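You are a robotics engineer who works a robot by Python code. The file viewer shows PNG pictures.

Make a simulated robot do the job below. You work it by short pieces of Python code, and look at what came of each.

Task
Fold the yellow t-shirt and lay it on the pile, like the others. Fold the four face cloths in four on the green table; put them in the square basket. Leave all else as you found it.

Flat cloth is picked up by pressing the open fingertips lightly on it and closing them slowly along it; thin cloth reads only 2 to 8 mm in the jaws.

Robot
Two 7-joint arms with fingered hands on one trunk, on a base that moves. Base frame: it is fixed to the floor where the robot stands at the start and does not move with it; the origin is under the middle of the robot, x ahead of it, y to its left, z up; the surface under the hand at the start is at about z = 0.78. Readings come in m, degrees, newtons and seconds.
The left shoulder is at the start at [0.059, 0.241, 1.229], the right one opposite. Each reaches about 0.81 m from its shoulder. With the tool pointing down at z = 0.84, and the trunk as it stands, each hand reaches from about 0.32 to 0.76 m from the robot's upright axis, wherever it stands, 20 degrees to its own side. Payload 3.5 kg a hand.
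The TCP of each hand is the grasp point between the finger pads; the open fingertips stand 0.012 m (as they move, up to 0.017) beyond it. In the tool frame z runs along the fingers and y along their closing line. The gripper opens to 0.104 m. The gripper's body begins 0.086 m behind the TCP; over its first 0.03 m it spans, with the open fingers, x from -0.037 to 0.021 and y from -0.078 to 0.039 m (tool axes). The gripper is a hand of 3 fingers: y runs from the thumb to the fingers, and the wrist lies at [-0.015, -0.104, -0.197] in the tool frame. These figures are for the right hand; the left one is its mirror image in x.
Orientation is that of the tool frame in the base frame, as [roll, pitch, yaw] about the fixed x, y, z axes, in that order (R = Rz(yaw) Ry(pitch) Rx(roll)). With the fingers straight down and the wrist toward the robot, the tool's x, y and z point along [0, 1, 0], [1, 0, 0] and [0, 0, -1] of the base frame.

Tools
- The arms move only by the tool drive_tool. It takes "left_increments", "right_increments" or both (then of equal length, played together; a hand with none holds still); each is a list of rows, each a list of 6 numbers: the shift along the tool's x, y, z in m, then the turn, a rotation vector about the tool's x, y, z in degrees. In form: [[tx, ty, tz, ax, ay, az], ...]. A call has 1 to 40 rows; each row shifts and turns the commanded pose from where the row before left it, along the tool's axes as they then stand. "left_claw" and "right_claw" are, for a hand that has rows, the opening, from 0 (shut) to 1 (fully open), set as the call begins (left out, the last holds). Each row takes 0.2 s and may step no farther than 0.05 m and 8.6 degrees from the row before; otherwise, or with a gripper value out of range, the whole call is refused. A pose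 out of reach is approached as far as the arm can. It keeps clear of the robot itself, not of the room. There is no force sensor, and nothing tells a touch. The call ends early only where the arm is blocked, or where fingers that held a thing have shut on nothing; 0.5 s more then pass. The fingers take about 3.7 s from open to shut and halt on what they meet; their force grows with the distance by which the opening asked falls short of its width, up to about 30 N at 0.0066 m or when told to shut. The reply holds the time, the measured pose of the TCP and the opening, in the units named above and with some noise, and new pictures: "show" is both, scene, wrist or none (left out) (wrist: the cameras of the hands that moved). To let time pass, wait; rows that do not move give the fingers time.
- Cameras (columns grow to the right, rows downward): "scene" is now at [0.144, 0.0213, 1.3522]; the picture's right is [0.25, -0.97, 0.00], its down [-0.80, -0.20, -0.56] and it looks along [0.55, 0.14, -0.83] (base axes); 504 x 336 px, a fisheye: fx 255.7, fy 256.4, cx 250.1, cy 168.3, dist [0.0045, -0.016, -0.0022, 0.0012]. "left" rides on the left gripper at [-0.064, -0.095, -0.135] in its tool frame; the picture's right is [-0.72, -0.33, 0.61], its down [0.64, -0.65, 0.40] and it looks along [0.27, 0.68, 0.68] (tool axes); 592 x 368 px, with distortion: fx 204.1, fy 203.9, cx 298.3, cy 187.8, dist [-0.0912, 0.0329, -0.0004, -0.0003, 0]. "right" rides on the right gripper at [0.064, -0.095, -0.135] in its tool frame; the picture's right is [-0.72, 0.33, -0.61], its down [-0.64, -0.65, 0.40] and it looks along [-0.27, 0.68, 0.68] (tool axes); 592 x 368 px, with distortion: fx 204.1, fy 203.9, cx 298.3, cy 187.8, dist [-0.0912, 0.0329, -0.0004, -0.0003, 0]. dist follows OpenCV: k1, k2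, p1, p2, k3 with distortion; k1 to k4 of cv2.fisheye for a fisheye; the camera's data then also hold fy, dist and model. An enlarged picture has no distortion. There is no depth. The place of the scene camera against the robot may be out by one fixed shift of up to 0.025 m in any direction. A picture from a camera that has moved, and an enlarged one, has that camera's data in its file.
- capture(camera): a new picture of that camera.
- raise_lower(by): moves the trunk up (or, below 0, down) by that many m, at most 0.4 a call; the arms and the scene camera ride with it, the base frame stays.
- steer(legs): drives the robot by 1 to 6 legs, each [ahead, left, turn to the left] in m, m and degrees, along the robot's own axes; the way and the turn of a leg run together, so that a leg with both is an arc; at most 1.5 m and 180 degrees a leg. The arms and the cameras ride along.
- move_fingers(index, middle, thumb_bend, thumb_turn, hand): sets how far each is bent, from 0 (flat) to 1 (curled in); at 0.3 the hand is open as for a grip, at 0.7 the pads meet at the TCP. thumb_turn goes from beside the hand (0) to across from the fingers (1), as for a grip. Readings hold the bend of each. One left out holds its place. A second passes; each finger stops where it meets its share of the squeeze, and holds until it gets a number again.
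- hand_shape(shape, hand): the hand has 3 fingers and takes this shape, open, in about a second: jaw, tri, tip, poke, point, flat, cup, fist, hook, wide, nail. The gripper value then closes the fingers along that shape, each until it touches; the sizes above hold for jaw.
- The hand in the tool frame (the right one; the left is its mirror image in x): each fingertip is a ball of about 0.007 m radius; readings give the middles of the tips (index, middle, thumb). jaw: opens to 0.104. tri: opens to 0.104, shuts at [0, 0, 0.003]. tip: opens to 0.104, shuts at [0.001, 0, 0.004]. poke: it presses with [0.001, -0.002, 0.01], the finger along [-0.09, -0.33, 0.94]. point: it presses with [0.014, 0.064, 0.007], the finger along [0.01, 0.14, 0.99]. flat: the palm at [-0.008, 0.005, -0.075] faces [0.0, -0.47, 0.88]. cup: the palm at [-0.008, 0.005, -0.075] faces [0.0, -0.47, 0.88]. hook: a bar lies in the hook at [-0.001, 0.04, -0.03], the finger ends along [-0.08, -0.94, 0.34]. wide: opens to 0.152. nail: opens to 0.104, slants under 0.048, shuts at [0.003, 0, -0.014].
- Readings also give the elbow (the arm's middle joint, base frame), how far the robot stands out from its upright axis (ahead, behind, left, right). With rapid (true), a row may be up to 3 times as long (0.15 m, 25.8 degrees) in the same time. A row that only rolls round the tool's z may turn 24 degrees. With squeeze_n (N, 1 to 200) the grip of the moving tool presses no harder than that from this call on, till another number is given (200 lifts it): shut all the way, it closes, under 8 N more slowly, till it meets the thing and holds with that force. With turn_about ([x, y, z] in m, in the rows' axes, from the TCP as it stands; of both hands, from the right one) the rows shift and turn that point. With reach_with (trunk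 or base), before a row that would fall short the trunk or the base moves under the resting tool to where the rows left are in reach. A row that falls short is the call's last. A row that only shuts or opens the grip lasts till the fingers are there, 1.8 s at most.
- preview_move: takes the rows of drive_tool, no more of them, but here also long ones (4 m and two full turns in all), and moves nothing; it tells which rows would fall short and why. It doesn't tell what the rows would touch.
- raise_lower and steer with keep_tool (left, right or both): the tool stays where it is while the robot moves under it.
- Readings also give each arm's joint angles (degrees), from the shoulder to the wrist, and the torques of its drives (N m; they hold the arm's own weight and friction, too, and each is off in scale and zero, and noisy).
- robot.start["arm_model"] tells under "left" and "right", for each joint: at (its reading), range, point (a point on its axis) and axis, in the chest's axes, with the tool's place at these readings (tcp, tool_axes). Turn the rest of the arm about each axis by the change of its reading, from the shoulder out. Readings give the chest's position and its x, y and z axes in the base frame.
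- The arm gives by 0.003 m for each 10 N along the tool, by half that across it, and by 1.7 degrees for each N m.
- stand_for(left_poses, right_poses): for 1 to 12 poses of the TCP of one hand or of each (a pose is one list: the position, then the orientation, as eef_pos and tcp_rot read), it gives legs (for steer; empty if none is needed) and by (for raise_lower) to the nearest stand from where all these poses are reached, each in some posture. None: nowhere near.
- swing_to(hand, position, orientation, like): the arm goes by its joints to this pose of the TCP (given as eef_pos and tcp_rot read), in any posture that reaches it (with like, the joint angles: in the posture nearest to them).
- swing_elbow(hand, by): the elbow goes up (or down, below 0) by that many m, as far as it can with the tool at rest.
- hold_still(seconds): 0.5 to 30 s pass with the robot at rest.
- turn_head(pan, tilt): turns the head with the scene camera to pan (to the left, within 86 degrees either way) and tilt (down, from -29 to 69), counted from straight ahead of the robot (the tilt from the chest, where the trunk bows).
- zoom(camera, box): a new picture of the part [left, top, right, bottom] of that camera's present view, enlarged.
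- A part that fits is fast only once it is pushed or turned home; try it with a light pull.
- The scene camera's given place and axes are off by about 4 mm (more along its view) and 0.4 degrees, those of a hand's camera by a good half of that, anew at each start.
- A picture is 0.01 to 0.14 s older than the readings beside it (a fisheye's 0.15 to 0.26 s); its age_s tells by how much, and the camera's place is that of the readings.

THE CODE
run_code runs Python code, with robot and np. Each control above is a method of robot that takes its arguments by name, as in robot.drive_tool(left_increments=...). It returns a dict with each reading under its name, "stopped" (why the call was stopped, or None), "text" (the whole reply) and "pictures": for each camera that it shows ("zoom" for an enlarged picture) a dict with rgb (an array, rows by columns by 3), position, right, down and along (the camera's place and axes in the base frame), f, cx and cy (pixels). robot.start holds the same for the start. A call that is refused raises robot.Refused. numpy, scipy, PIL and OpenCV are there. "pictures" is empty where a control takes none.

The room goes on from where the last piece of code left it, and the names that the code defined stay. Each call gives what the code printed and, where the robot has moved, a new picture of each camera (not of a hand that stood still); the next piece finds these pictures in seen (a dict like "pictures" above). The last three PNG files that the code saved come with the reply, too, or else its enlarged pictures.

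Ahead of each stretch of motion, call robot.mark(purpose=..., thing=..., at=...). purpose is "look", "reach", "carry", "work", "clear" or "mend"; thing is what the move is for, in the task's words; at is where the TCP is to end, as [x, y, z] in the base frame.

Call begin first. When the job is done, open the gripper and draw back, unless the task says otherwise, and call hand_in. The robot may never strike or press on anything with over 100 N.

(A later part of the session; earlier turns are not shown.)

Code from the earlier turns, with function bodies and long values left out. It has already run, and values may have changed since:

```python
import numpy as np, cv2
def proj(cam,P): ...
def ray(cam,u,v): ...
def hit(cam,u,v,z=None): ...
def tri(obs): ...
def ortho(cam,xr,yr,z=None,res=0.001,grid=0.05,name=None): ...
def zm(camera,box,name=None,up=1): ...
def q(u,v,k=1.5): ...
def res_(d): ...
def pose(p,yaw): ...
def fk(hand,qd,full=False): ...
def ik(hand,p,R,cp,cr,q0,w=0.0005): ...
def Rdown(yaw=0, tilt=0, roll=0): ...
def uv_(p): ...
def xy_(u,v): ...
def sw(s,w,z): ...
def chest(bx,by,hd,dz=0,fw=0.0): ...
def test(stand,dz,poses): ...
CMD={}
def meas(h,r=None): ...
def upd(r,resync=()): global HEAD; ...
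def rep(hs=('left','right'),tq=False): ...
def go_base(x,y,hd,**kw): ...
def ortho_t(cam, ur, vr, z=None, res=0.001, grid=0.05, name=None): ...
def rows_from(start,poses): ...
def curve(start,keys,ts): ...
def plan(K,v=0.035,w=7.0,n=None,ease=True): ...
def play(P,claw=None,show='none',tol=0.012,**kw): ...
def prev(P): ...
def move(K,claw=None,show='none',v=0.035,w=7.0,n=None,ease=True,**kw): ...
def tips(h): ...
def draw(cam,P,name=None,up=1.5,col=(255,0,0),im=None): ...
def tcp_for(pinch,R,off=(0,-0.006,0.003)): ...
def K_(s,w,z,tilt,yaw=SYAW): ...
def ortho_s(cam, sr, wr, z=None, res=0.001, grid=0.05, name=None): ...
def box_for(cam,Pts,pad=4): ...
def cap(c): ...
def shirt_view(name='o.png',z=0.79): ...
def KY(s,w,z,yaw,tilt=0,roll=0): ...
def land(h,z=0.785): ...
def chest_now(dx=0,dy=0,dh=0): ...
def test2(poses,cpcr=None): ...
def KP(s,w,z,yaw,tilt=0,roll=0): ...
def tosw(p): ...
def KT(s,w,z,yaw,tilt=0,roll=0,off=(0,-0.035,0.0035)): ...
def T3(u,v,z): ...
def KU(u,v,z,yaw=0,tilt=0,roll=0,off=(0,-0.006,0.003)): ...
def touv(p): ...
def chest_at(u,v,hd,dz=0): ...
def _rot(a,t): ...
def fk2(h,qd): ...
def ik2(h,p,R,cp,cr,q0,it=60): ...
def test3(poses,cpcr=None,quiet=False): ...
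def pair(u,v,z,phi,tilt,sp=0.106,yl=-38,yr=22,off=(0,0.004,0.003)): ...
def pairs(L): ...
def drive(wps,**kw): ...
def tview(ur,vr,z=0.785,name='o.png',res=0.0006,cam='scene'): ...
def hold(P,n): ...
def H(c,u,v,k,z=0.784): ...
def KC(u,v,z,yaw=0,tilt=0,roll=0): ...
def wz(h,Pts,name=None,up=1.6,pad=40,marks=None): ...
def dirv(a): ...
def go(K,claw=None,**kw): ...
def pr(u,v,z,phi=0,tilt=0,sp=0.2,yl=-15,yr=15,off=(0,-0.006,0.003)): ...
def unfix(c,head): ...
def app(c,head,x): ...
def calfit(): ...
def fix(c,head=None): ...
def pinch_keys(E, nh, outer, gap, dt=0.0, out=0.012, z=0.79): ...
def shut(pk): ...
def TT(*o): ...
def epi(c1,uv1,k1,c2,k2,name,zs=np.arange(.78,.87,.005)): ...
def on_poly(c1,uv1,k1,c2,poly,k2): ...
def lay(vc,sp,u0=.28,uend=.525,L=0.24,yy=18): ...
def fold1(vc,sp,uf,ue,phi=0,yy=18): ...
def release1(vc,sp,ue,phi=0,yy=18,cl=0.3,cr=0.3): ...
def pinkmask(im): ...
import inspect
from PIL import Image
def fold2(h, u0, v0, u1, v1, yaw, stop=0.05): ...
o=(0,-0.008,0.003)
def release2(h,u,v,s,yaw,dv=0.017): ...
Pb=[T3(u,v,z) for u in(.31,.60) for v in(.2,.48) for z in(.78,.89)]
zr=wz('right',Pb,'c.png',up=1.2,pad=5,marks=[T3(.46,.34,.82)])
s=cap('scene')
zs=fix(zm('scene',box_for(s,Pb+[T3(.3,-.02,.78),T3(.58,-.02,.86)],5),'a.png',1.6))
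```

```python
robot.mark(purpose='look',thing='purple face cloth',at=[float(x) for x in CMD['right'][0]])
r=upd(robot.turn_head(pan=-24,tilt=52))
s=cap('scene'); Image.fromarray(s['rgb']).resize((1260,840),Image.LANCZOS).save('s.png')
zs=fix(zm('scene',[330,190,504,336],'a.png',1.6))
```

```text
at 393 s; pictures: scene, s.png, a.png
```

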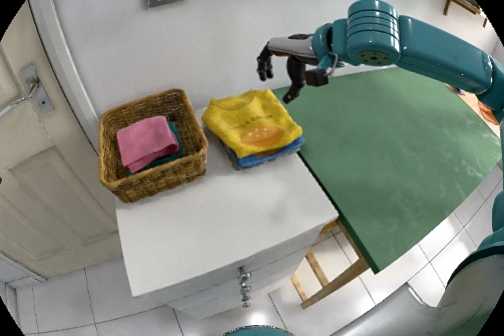

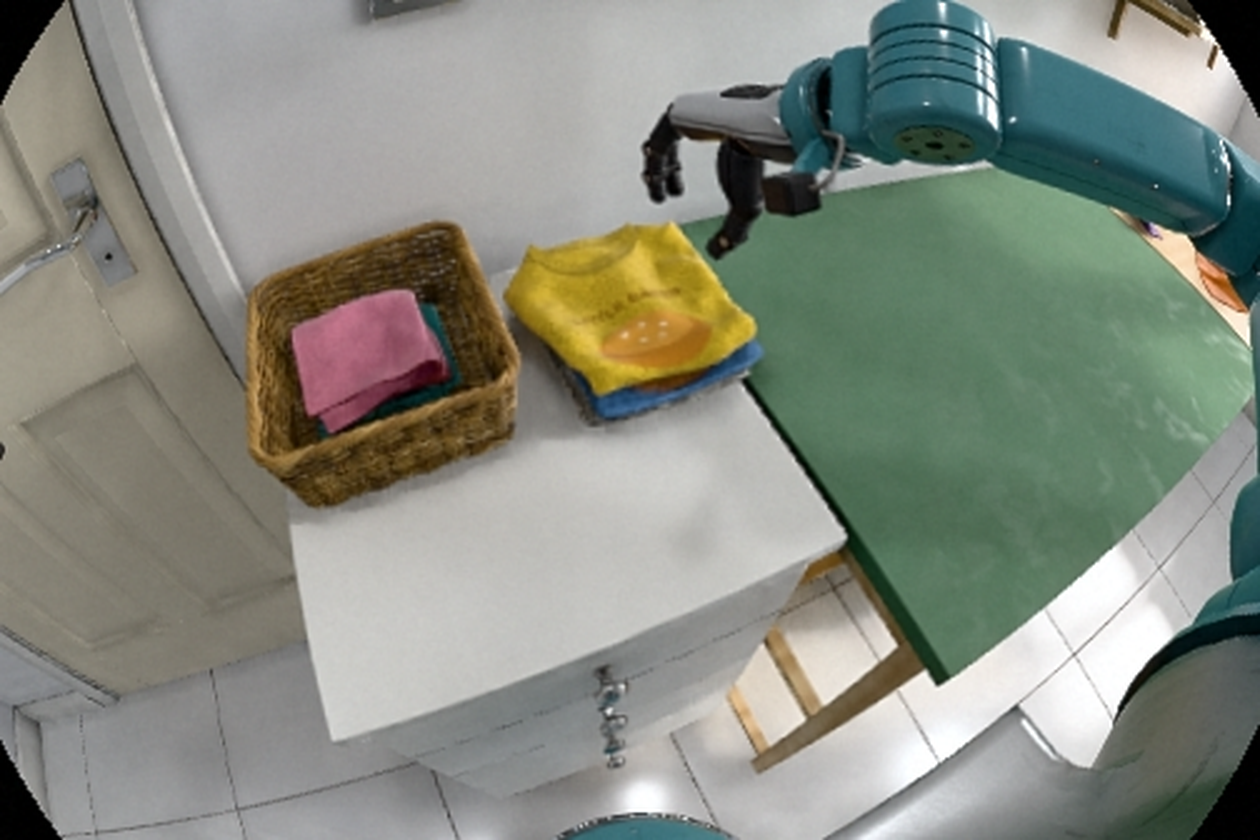

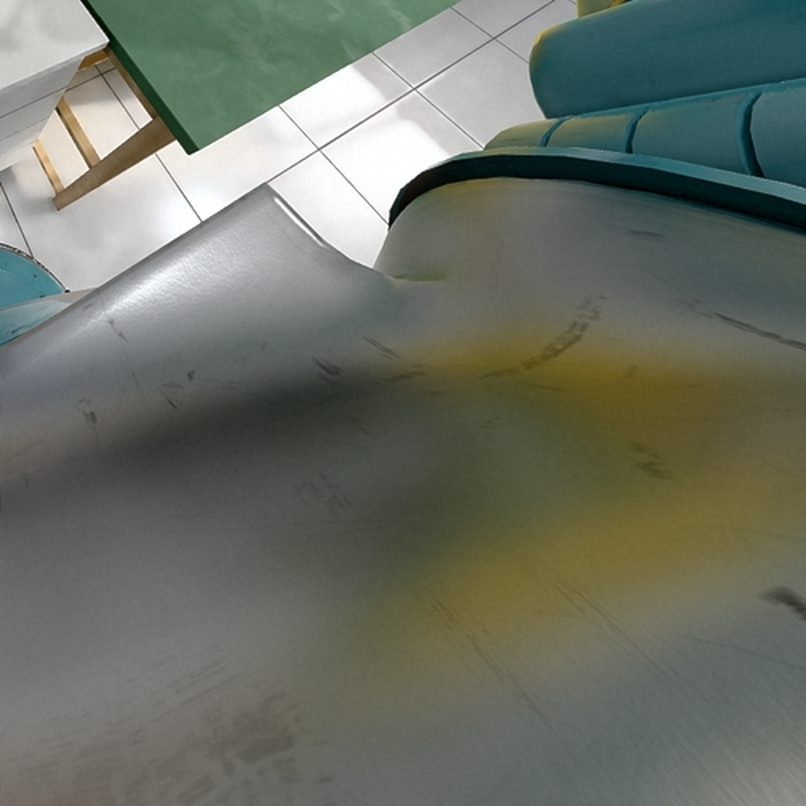

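```python
robot.mark(purpose='reach',thing='purple face cloth',at=[float(x) for x in T3(.31,-.89,.98)])
r=drive([(-.275,.14,0),(-.275,-.15,0),(-.215,-.62,0)]); rep()
s=cap('scene')
Pp=[T3(u,v,z) for u in(.28,.56) for v in(-.88,-1.2) for z in(.78,.84)]
Po=[T3(u,v,z) for u in(.06,.32) for v in(-.88,-1.24) for z in(.78,.84)]
zs=fix(zm('scene',box_for(s,Pp,3),'a.png',1.8)); zo=fix(zm('scene',box_for(s,Po,3),'b.png',1.8))
zr=wz('right',Pp+Po,'c.png',up=1.5,pad=5,marks=[T3(.32,-.94,.79)])
```

```text
base uv [-0.221 -0.621] -0.6
left [0.6635 0.1008 1.0004] off [0. 0. 0.] rot 0.0 gap 0.0329 q [94, 87, -74, 134, 61, -54, 45] elb [0.249, 0.199, 1.128]
right [ 0.8851 -0.4146  0.9801] off [0. 0. 0.] rot 0.0 gap 0.0498 q [107, 71, -92, 129, 52, -59, 58] elb [0.677, -0.771, 1.136]
t 398.5 base [0.3013, -0.3542, 19.3] chest [0.3702, -0.3314, 1.1294] [0.9241, 0.3273, -0.197]
at 399 s; pictures: scene, right, left, a.png, b.png, c.png
```

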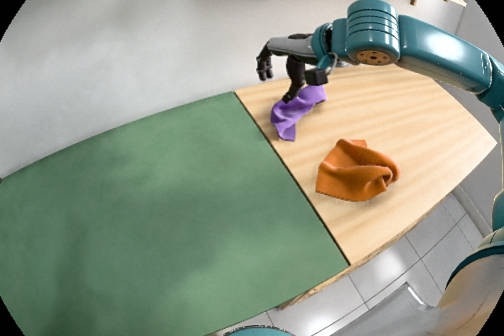

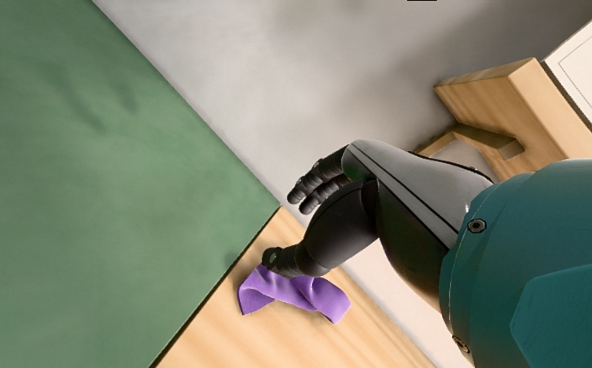

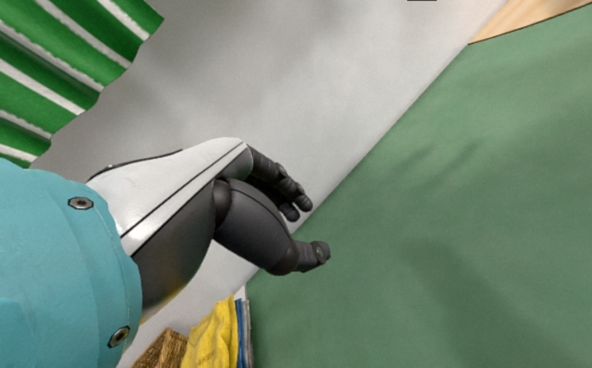

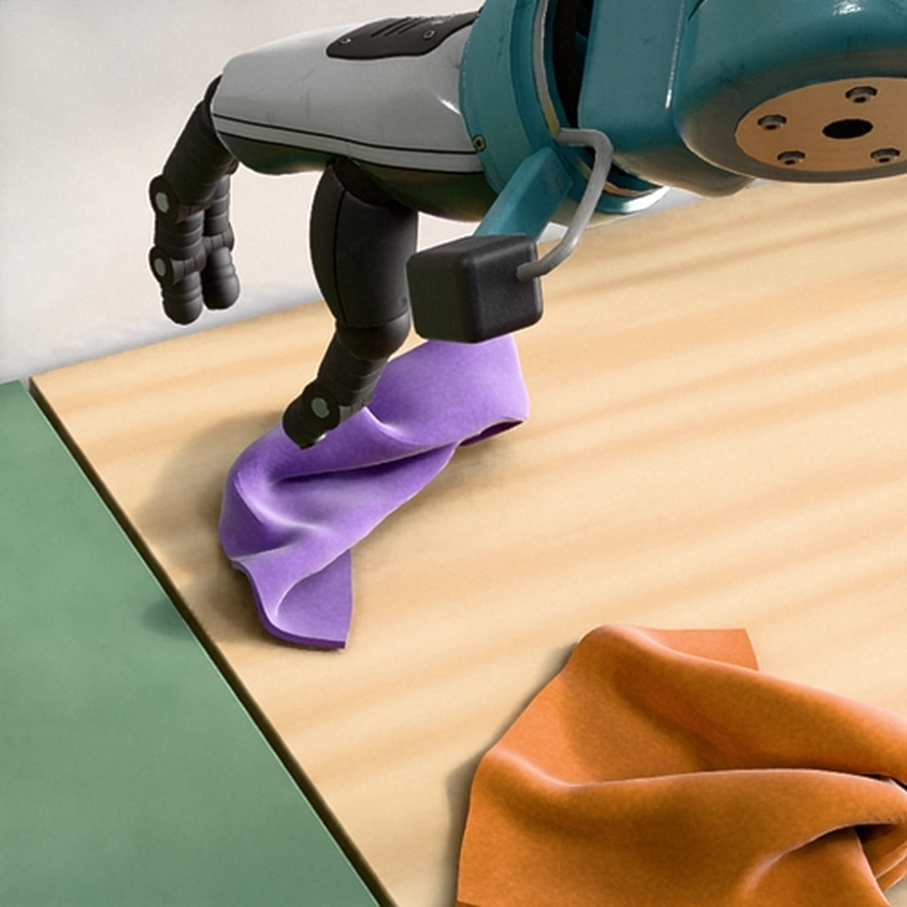

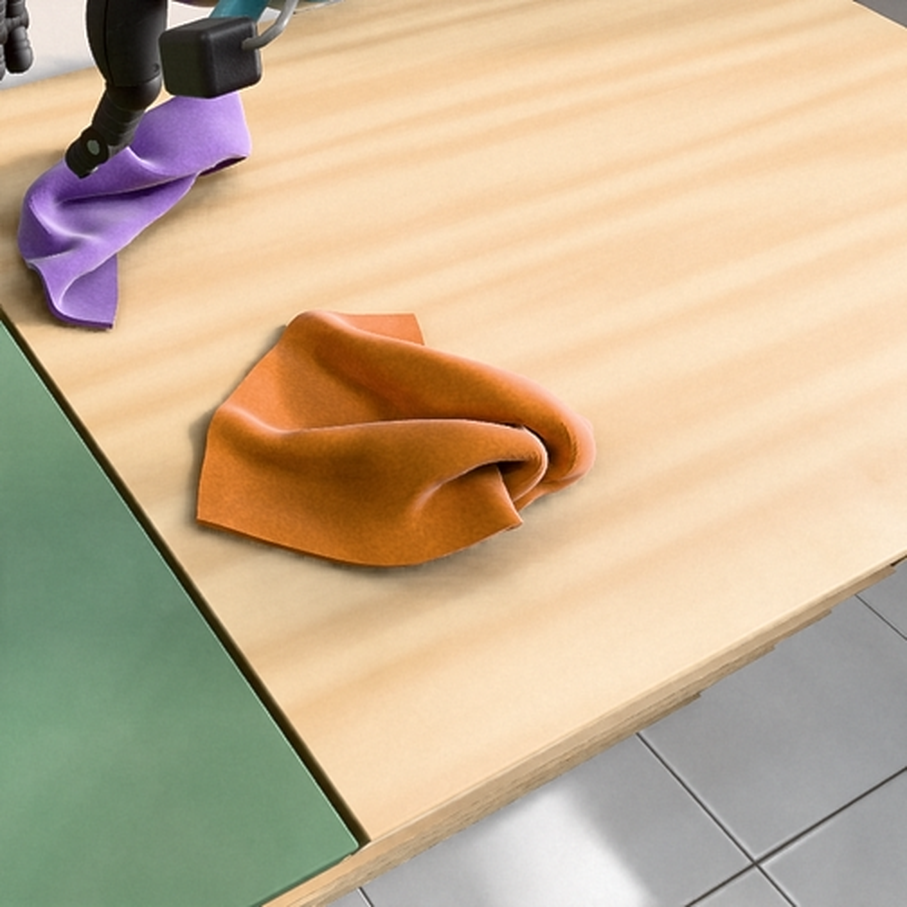

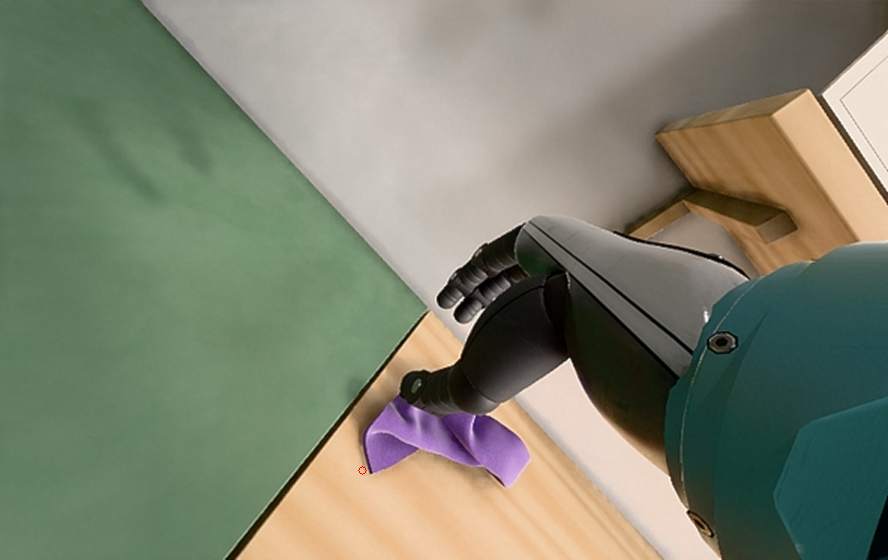

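```python
def ray(c,u,v,k):
    a=hit(c,*q(u,v,k),0.0); p=np.array(c['position']); d=a-p; 
    return p,d/np.linalg.norm(d)
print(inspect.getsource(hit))
Pc=[T3(u,v,z) for u in(.30,.42) for v in(-.90,-1.0) for z in(.78,.84)]
z1=fix(zm('scene',box_for(s,Pc,2),'a.png',1.8))
z2=wz('right',Pc,'b.png',up=1.6,pad=5,marks=[T3(.32,-.94,.79)])
z3=zm('right',[380,20,592,200],'c.png',1.3)
print('orange',H(zo,197,518,1.8,.787),H(zo,415,315,1.8,.785),H(zo,520,523,1.8,.80))
```

```text
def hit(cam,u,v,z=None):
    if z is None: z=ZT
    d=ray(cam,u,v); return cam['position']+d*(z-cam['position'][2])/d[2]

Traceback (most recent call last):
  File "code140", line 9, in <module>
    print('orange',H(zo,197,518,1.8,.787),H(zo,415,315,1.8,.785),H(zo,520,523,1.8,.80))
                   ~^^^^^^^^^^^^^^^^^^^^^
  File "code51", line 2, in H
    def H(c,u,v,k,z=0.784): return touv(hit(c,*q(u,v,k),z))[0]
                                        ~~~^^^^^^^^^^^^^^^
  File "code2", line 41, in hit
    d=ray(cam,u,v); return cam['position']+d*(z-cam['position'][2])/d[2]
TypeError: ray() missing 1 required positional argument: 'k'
at 399 s; pictures: a.png, b.png, c.png
```

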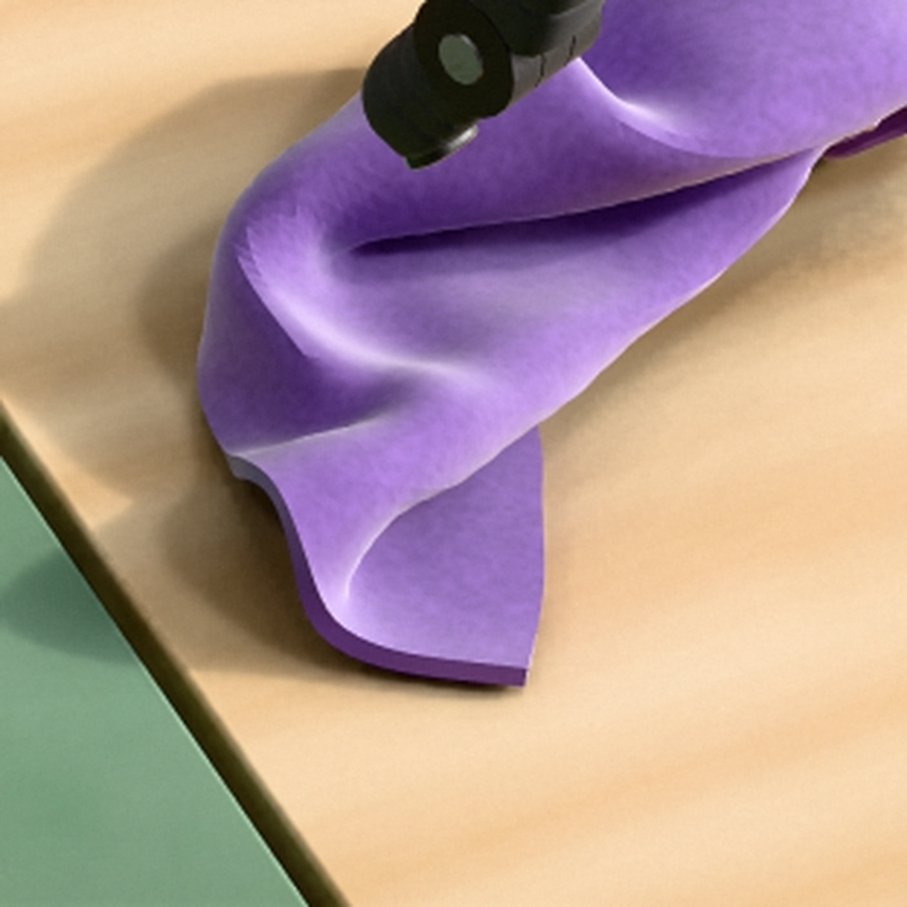

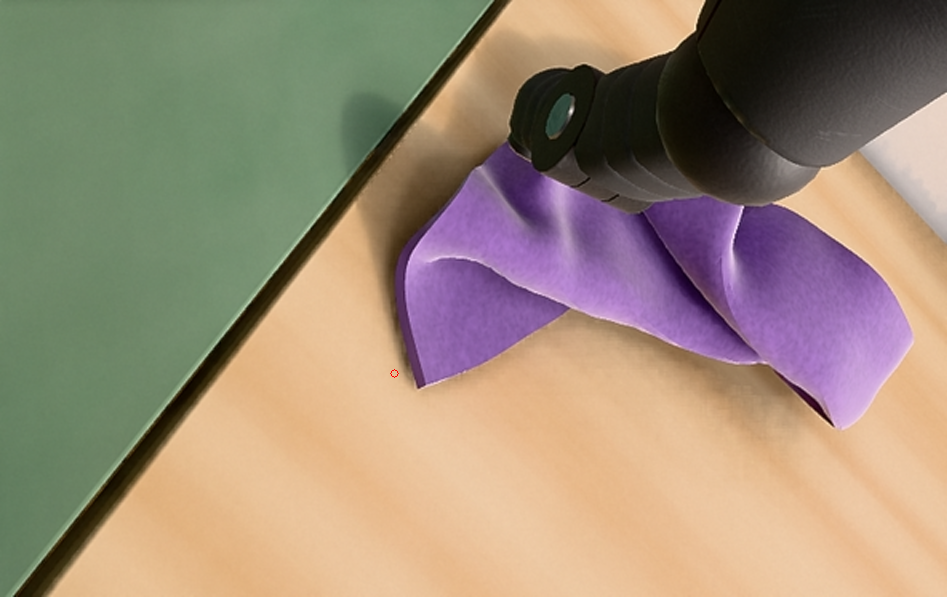

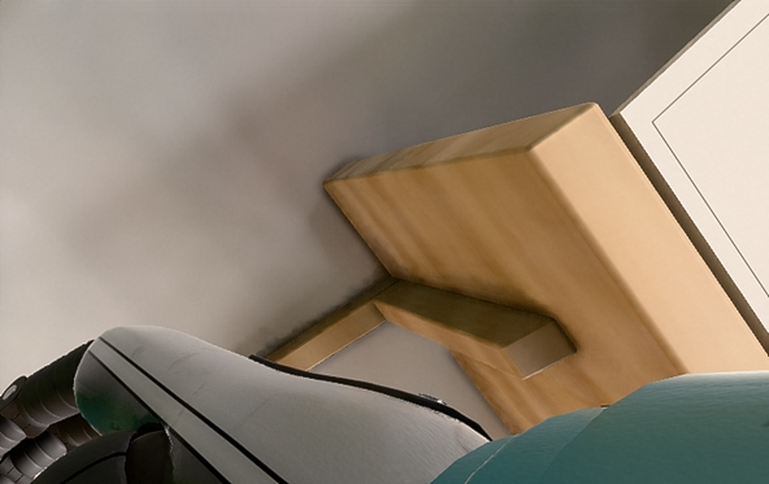

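```python
import linecache
src=''.join(linecache.getlines('code2'))
exec(src[src.index('def ray('):src.index('ZT=0.78')])
print('orange',H(zo,197,518,1.8,.787),H(zo,415,315,1.8,.785),H(zo,520,523,1.8,.80))
print('corner top',TT((z1,529,667,1.8),(z2,425,384,1.6)),'bottom',TT((z1,524,686,1.8),(z2,418,388,1.6)))
print('curl',TT((z1,345,600,1.8),(z2,427,261,1.6)),TT((z1,232,457,1.8),(z2,478,168,1.6)))
for px in [(543,580),(543,500),(540,430),(440,660),(380,648),(335,620)]: print(px,H(z1,*px,1.8,.787))
for px in [(470,368),(520,341),(565,312)]: print(px,H(z2,*px,1.6,.787))
def onu(c,u,v,k,U):
    d=ray(c,*q(u,v,k)); a=touv(c['position'])[0]; p0=np.array(c['position']); n=T3(1,0,0)-T3(0,0,0)
    t=(U-(p0-T3(0,0,0))@n)/(d@n); return touv(p0+d*t)[0]
w=onu(z3,325,184,1.3,0.6); print('shelf wall corner',w, H(z3,530,150,1.3,w[2]),'bracket',onu(z3,255,358,1.3,.6))
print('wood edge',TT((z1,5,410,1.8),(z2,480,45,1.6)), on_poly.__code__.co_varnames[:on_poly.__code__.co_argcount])
print(TT((zs,33,378,1.8),(zr,428,311,1.5)),TT((zs,19,380,1.8),(zr,425,311,1.5)))
```

```text
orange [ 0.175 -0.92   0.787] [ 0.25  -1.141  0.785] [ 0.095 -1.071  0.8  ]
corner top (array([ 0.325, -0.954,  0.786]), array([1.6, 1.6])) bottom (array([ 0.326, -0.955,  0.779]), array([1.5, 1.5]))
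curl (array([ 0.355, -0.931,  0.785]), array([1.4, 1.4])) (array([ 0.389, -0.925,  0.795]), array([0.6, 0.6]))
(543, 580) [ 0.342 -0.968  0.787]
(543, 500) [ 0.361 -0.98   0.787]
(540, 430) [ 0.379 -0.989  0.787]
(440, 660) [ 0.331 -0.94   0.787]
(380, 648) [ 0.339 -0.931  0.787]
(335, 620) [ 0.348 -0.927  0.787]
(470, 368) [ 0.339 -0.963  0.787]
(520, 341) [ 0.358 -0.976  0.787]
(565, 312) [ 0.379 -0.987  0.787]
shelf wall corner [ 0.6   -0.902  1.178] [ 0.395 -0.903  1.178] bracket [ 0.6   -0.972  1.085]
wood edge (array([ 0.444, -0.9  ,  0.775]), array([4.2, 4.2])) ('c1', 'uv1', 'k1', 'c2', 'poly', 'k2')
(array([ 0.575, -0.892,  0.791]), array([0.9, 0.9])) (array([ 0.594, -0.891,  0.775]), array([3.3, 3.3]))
at 399 s; pictures: none, as the robot has not moved
```

```python
THING='purple face cloth'
E=np.array([.3315,-.9395]); pk=pinch_keys(E,152,'t',0.026,2,out=0.011); print(pk['c'],pk['yaw'],pk['t'])
robot.mark(purpose='reach',thing=THING,at=[float(x) for x in pk['down'][1][0]])
go({'right':[KC(.325,-.925,.89,-14,7),KC(*pk['c'],.815,pk['yaw'],pk['t'])]},claw={'right':0.265},v=0.025); rep(('right',))
z2=wz('right',Pc,'b.png',up=1.6,pad=5)
s=cap('scene'); z1=fix(zm('scene',box_for(s,Pc,2))); draw(z1,land('right',0.783),'a.png',up=1.6)
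```

```text
[ 0.33944653 -0.94372524] -28 2
right [ 0.9384 -0.4659  0.8152] off [-0.   0.9  0.2] rot 0.2 gap 0.027 q [90, 57, -98, 109, 38, -74, 92] elb [0.722, -0.713, 1.083]
t 401.5 base [0.3014, -0.3546, 19.3] chest [0.3705, -0.3313, 1.1286] [0.924, 0.3273, -0.1978]
at 402 s; pictures: scene, right, b.png, a.png
```

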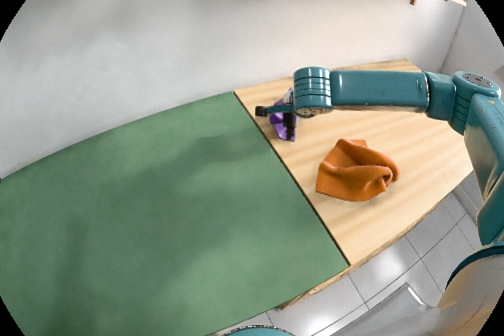

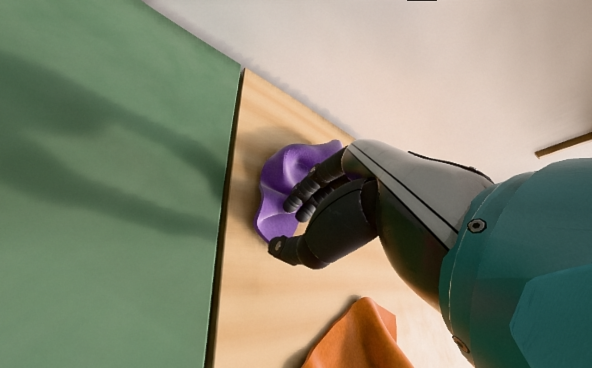

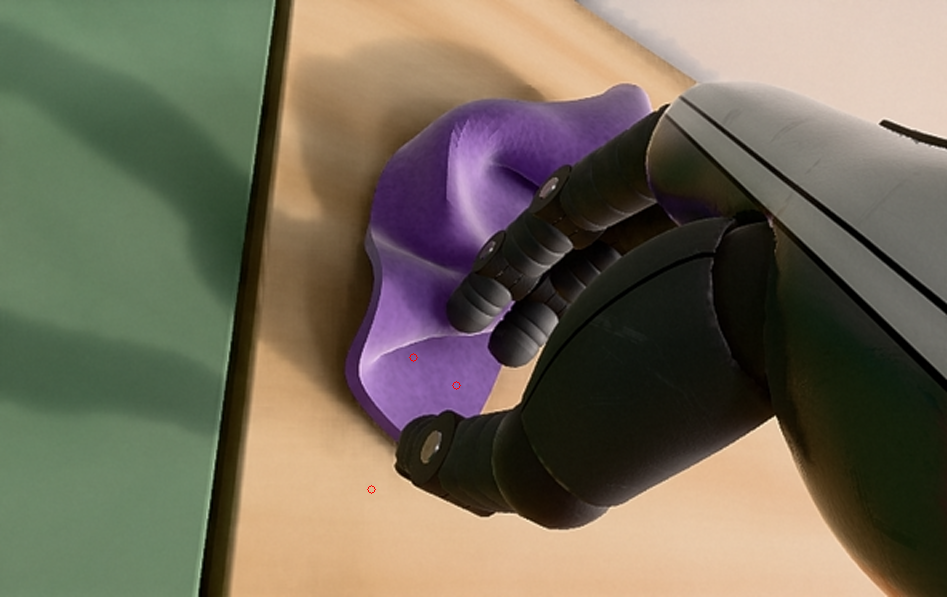

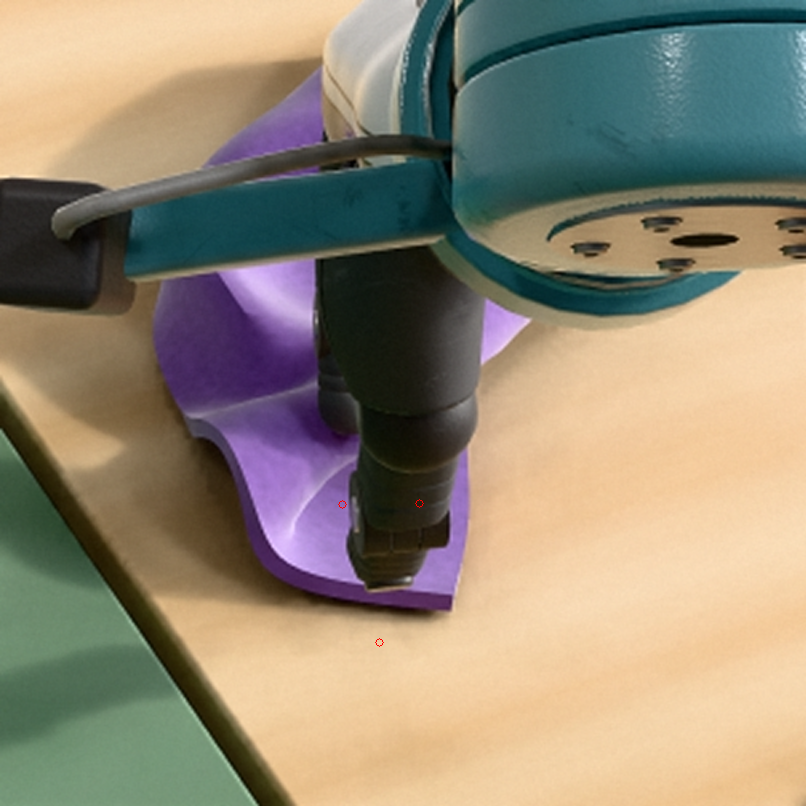

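```python
pk=pinch_keys(E+dirv(152)*0.001+dirv(-118)*0.001,152,'t',0.026,2,out=0.011)
go({'right':[pk['down'][1]]},v=0.010); rep(('right',)); print(touv(tips('right')))
z2=wz('right',Pc,'b.png',up=1.6,pad=5)
```

```text
right [ 0.939  -0.4665  0.7949] off [1.7 1.2 4.9] rot 0.6 gap 0.0279 q [88, 56, -100, 107, 35, -71, 95] elb [0.722, -0.71, 1.076]
t 403.0 base [0.3014, -0.3546, 19.3] chest [0.3695, -0.3314, 1.1296] [0.9243, 0.3273, -0.1962]
[[ 0.36  -0.947  0.793]
 [ 0.354 -0.963  0.792]
 [ 0.321 -0.935  0.791]]
at 403 s; pictures: scene, right, b.png
```

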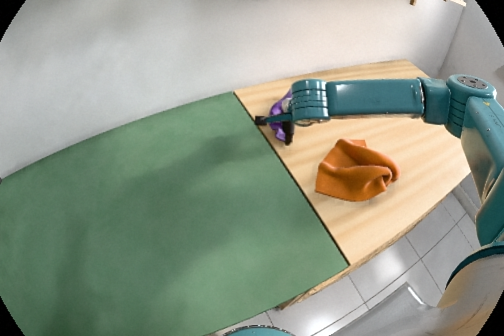

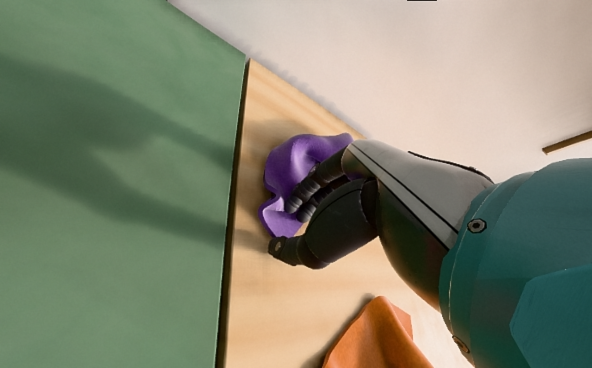

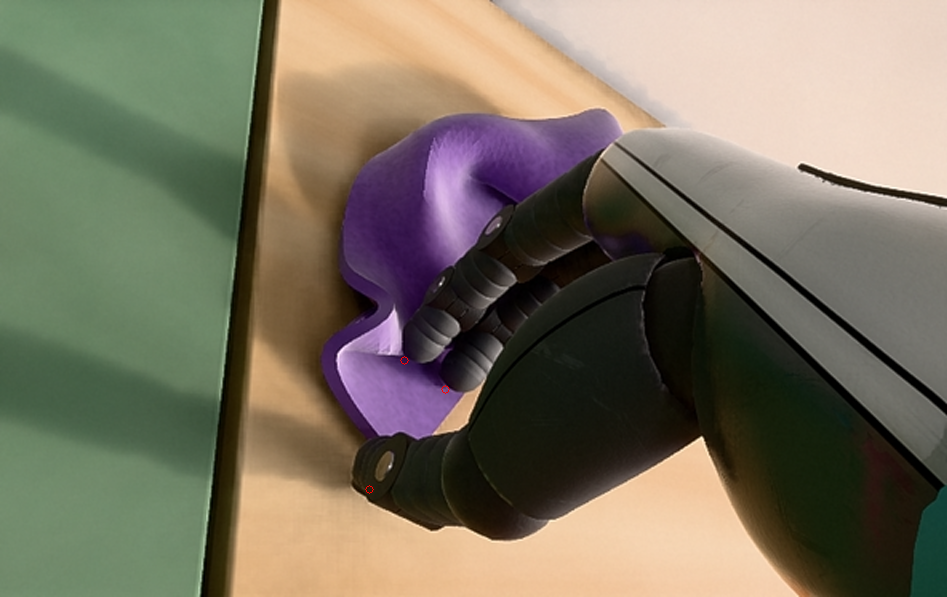

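```python
z2=zm('right',[245,180,335,260],'b.png',1.6)
s=cap('scene'); z1=fix(zm('scene',box_for(s,Pc,2),'a.png',1.6))
z3=wz('left',Pc,'c.png',up=1.6,pad=2)
```

```text
at 403 s; pictures: b.png, a.png, c.png
```

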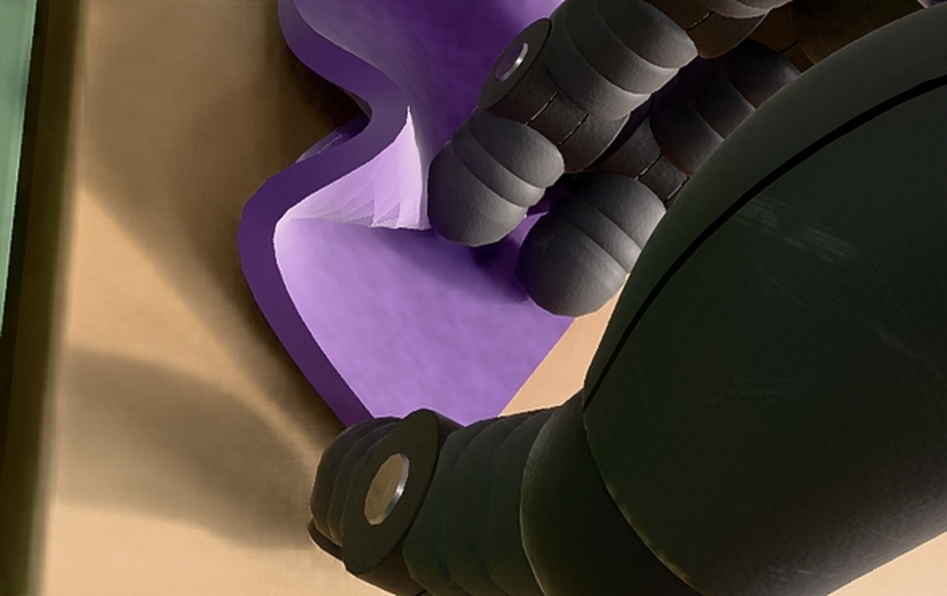

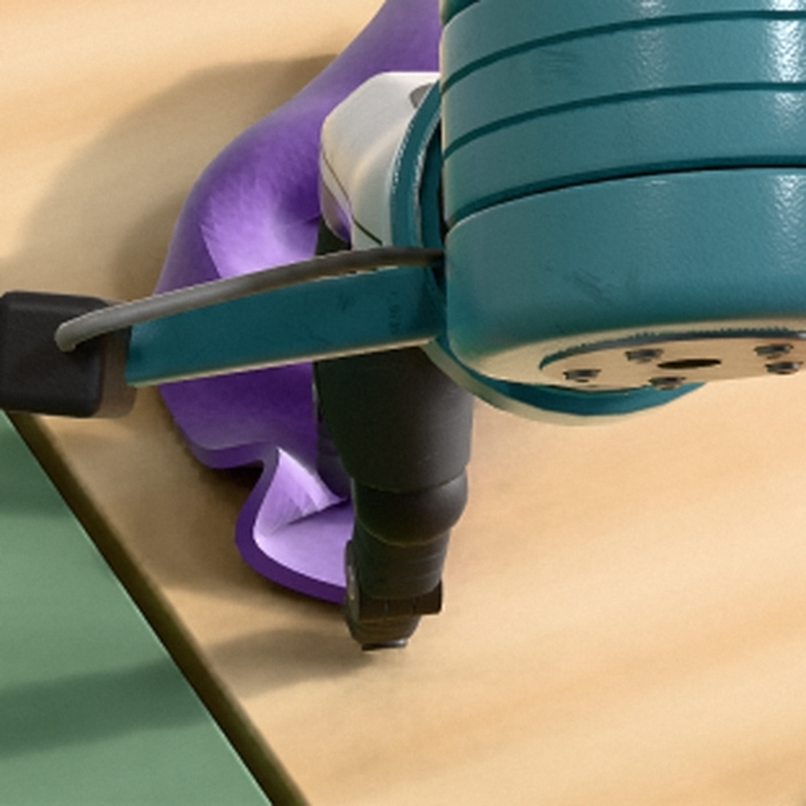

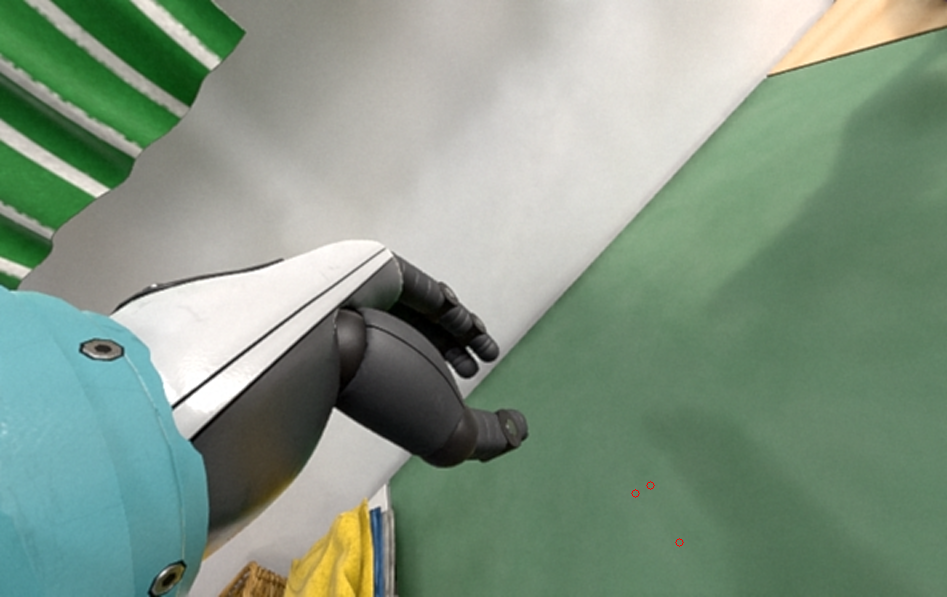

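```python
go({'right':[KC(*(pk['c']-pk['n']*0.002),.7908,pk['yaw'],3)]},n=6,ease=False,claw={'right':0}); rep(('right',))
robot.mark(purpose='carry',thing=THING,at=[float(x) for x in T3(.35,-.66,1.15)])
go({'right':[KU(.333,-.94,.83,-26,6),KU(.328,-.935,.86,-22,10)]},v=0.02); rep(('right',))
pR=CMD['right'][0]; Pg=[pR+[0,0,.03],pR+[0,0,-.08],pR+[0,.06,0],pR+[0,-.06,0],pR+[.06,0,-.03]]
z2=wz('right',Pg,'b.png',up=1.5,pad=10,marks=tips('right'))
s=cap('scene'); z1=fix(zm('scene',box_for(s,Pg,10),'a.png',1.5))
```

```text
right [ 0.9406 -0.4668  0.7953] off [1.3 1.2 4.5] rot 0.6 gap 0.0 q [88, 56, -100, 107, 33, -71, 96] elb [0.7219, -0.711, 1.076]
t 404.8 base [0.3015, -0.3545, 19.3] chest [0.3697, -0.3313, 1.1296] [0.9243, 0.3273, -0.1964]
right [ 0.9301 -0.4618  0.8647] off [0.  0.9 0.7] rot 0.2 gap 0.0 q [95, 62, -99, 119, 32, -76, 92] elb [0.711, -0.733, 1.1]
t 406.6 base [0.3015, -0.3545, 19.3] chest [0.3705, -0.3313, 1.1285] [0.924, 0.3273, -0.1978]
at 407 s; pictures: scene, right, b.png, a.png
```

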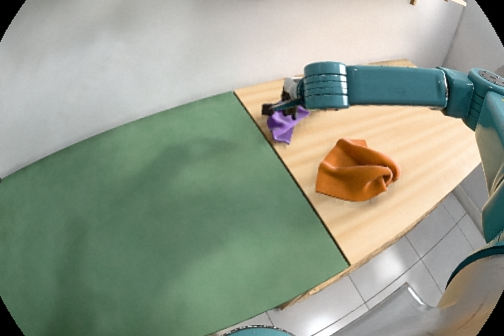

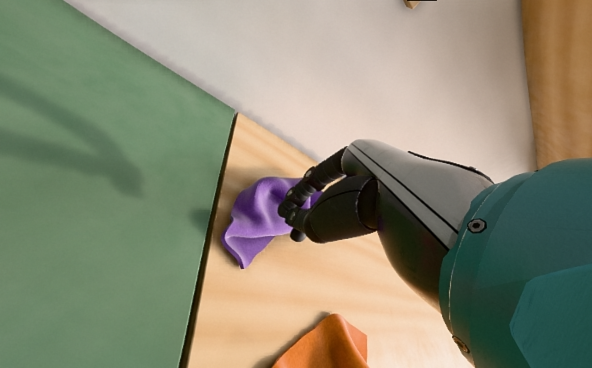

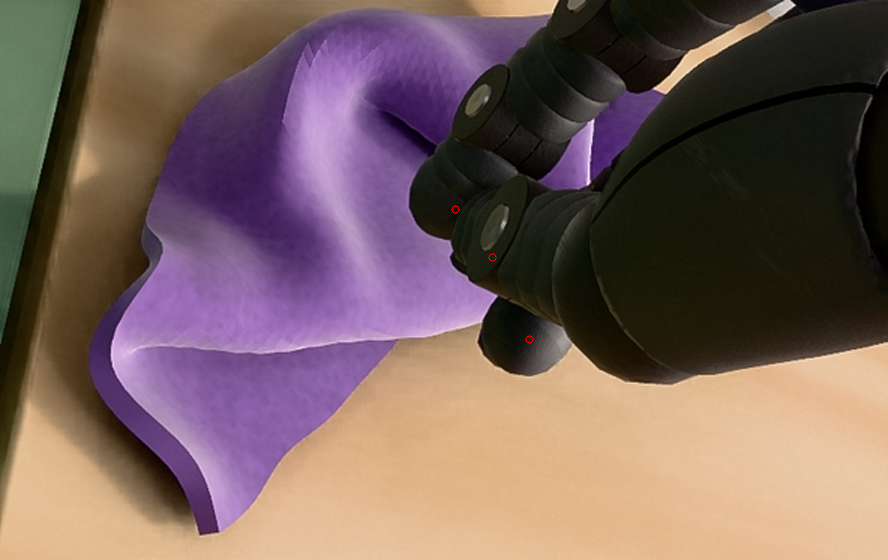

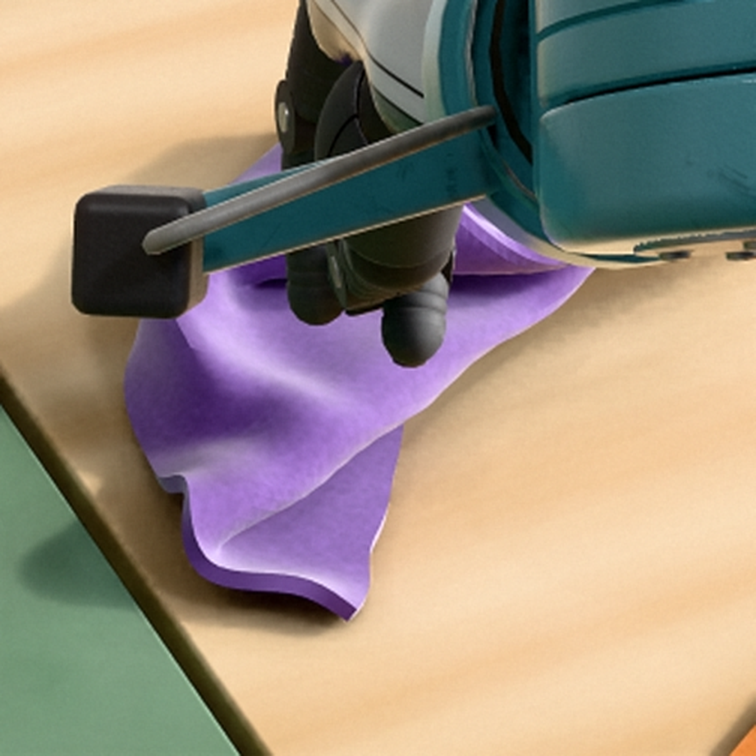

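```python
print('corner top',TT((z1,362,608,1.5),(z2,218,530,1.5)),'bottom',TT((z1,348,621,1.5),(z2,199,534,1.5)))
print('curl',TT((z1,218,551,1.5),(z2,130,350,1.5)))
e2=[(218,530),(213,490),(200,455),(180,425),(150,398),(125,378),(112,352),(120,325)]
for px in [(345,590),(320,577),(290,570),(260,570),(230,570),(205,557)]:
    print(px,on_poly(z1,px,1.5,z2,e2,1.5))
for px in [(370,580),(372,548),(388,510),(400,450),(402,428)]: print(px,H(z1,*px,1.5,.787))
for px in [(250,500),(285,450),(330,415),(392,345)]: print(px,H(z2,*px,1.5,.787))
fo=[(130,350),(200,350),(260,352),(330,343),(400,338),(480,323)]
for px in [(250,525),(300,500),(340,465),(400,428)]: print('fold',px,on_poly(z1,px,1.5,z2,fo,1.5))
```

```text
corner top (array([ 0.324, -0.941,  0.779]), array([0.2, 0.2])) bottom (array([ 0.323, -0.938,  0.777]), array([0.8, 0.8]))
curl (array([ 0.355, -0.918,  0.779]), array([0.5, 0.5]))
(345, 590) (array([ 0.328, -0.939,  0.782]), 0.0)
(320, 577) (array([ 0.336, -0.936,  0.781]), 0.0)
(290, 570) (array([ 0.343, -0.931,  0.779]), 0.0)
(260, 570) (array([ 0.348, -0.926,  0.776]), 0.1)
(230, 570) (array([ 0.352, -0.92 ,  0.775]), 0.0)
(205, 557) (array([ 0.367, -0.922,  0.765]), 0.0)
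(370, 580) [ 0.325 -0.943  0.787]
(372, 548) [ 0.334 -0.949  0.787]
(388, 510) [ 0.344 -0.959  0.787]
(400, 450) [ 0.362 -0.973  0.787]
(402, 428) [ 0.369 -0.977  0.787]
(250, 500) [ 0.327 -0.944  0.787]
(285, 450) [ 0.339 -0.951  0.787]
(330, 415) [ 0.348 -0.961  0.787]
(392, 345) [ 0.368 -0.977  0.787]
fold (250, 525) (array([ 0.354, -0.925,  0.787]), 0.1)
fold (300, 500) (array([ 0.359, -0.943,  0.783]), 0.1)
fold (340, 465) (array([ 0.362, -0.955,  0.788]), 0.1)
fold (400, 428) (array([ 0.372, -0.98 ,  0.783]), 0.1)
at 407 s; pictures: none, as the robot has not moved
```

```python
C=np.array([.322,-.939]); d=dirv(-30); xh=dirv(60)
F=C+xh*0.0125+d*0.021           # where the middle between the two fingertips shall land
g=0.040; c0=F-d*(g+0.014)/2; dd=dirv(168)
robot.mark(purpose='mend',thing=THING,at=[float(x) for x in T3(*(c0+dd*.045),.794)])
go({'right':[KC(*c0,.83,-30,-2),KC(*c0,.812,-30,-5)]},claw={'right':0.385},v=0.012,wait=1)
go({'right':[KC(*c0,.7955,-30,-5)]},v=0.01); rep(('right',)); print(touv(tips('right')))
z2=zm('right',[235,165,345,265],'b.png',1.5)
```

```text
right [ 0.9169 -0.4542  0.7984] off [0.2 0.8 2.9] rot 0.4 gap 0.0391 q [89, 55, -97, 107, 44, -75, 93] elb [0.727, -0.704, 1.078]
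t 410.4 base [0.3014, -0.3546, 19.3] chest [0.3701, -0.3313, 1.1287] [0.9241, 0.3272, -0.1974]
[[ 0.349 -0.931  0.793]
 [ 0.341 -0.947  0.792]
 [ 0.299 -0.911  0.798]]
at 410 s; pictures: scene, right, b.png
```

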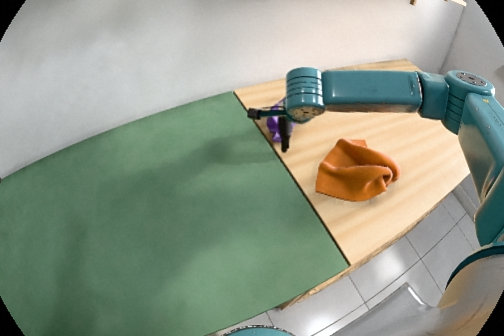

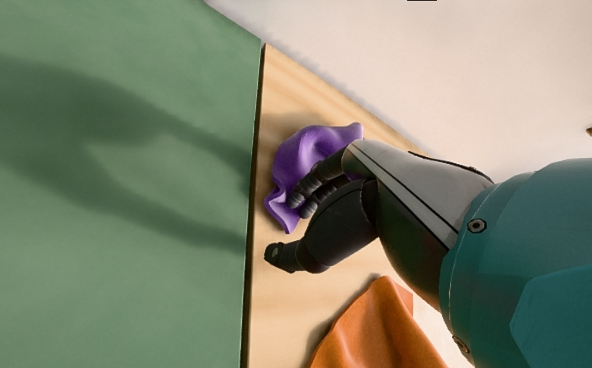

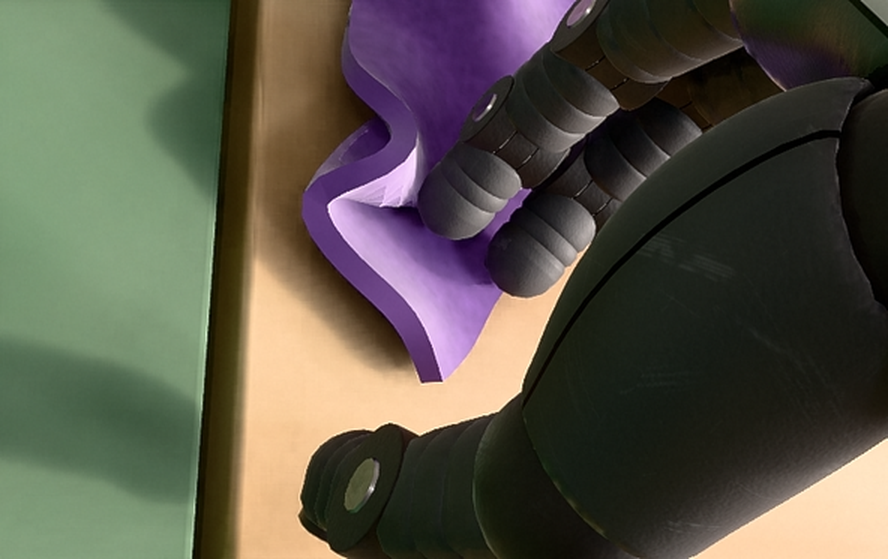

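```python
c1=c0+dd*.047
go({'right':[KC(*(c0+dd*.02),.796,-30,-5),KC(*c1,.796,-30,-5)]},v=0.009); rep(('right',))
z2=zm('right',[225,150,355,270],'a.png',1.4)
go({'right':[KC(*(c1+d*.004),.812,-30,-3),KC(*(c1+d*.012),.822,-30,0)]},v=0.012); rep(('right',))
Pc=[T3(u,v,z) for u in(.25,.39) for v in(-.89,-1.0) for z in(.78,.82)]
z2=wz('right',Pc,'b.png',up=1.6,pad=5)
s=cap('scene'); z1=fix(zm('scene',box_for(s,Pc,2))); draw(z1,land('right',0.783),'c.png',up=1.6)
```

```text
right [ 0.8697 -0.4611  0.797 ] off [-0.4  0.3  1. ] rot 0.3 gap 0.0391 q [88, 58, -99, 118, 41, -79, 99] elb [0.715, -0.721, 1.079]
t 412.3 base [0.3014, -0.3545, 19.3] chest [0.37, -0.3314, 1.1297] [0.9242, 0.3274, -0.1966]
right [ 0.8818 -0.4628  0.8228] off [-0.1  0.7  0.8] rot 0.3 gap 0.0393 q [90, 59, -98, 120, 38, -82, 99] elb [0.715, -0.724, 1.085]
t 413.6 base [0.3014, -0.3545, 19.3] chest [0.3701, -0.3314, 1.1297] [0.9242, 0.3274, -0.1967]
at 414 s; pictures: scene, right, a.png, b.png, c.png
```

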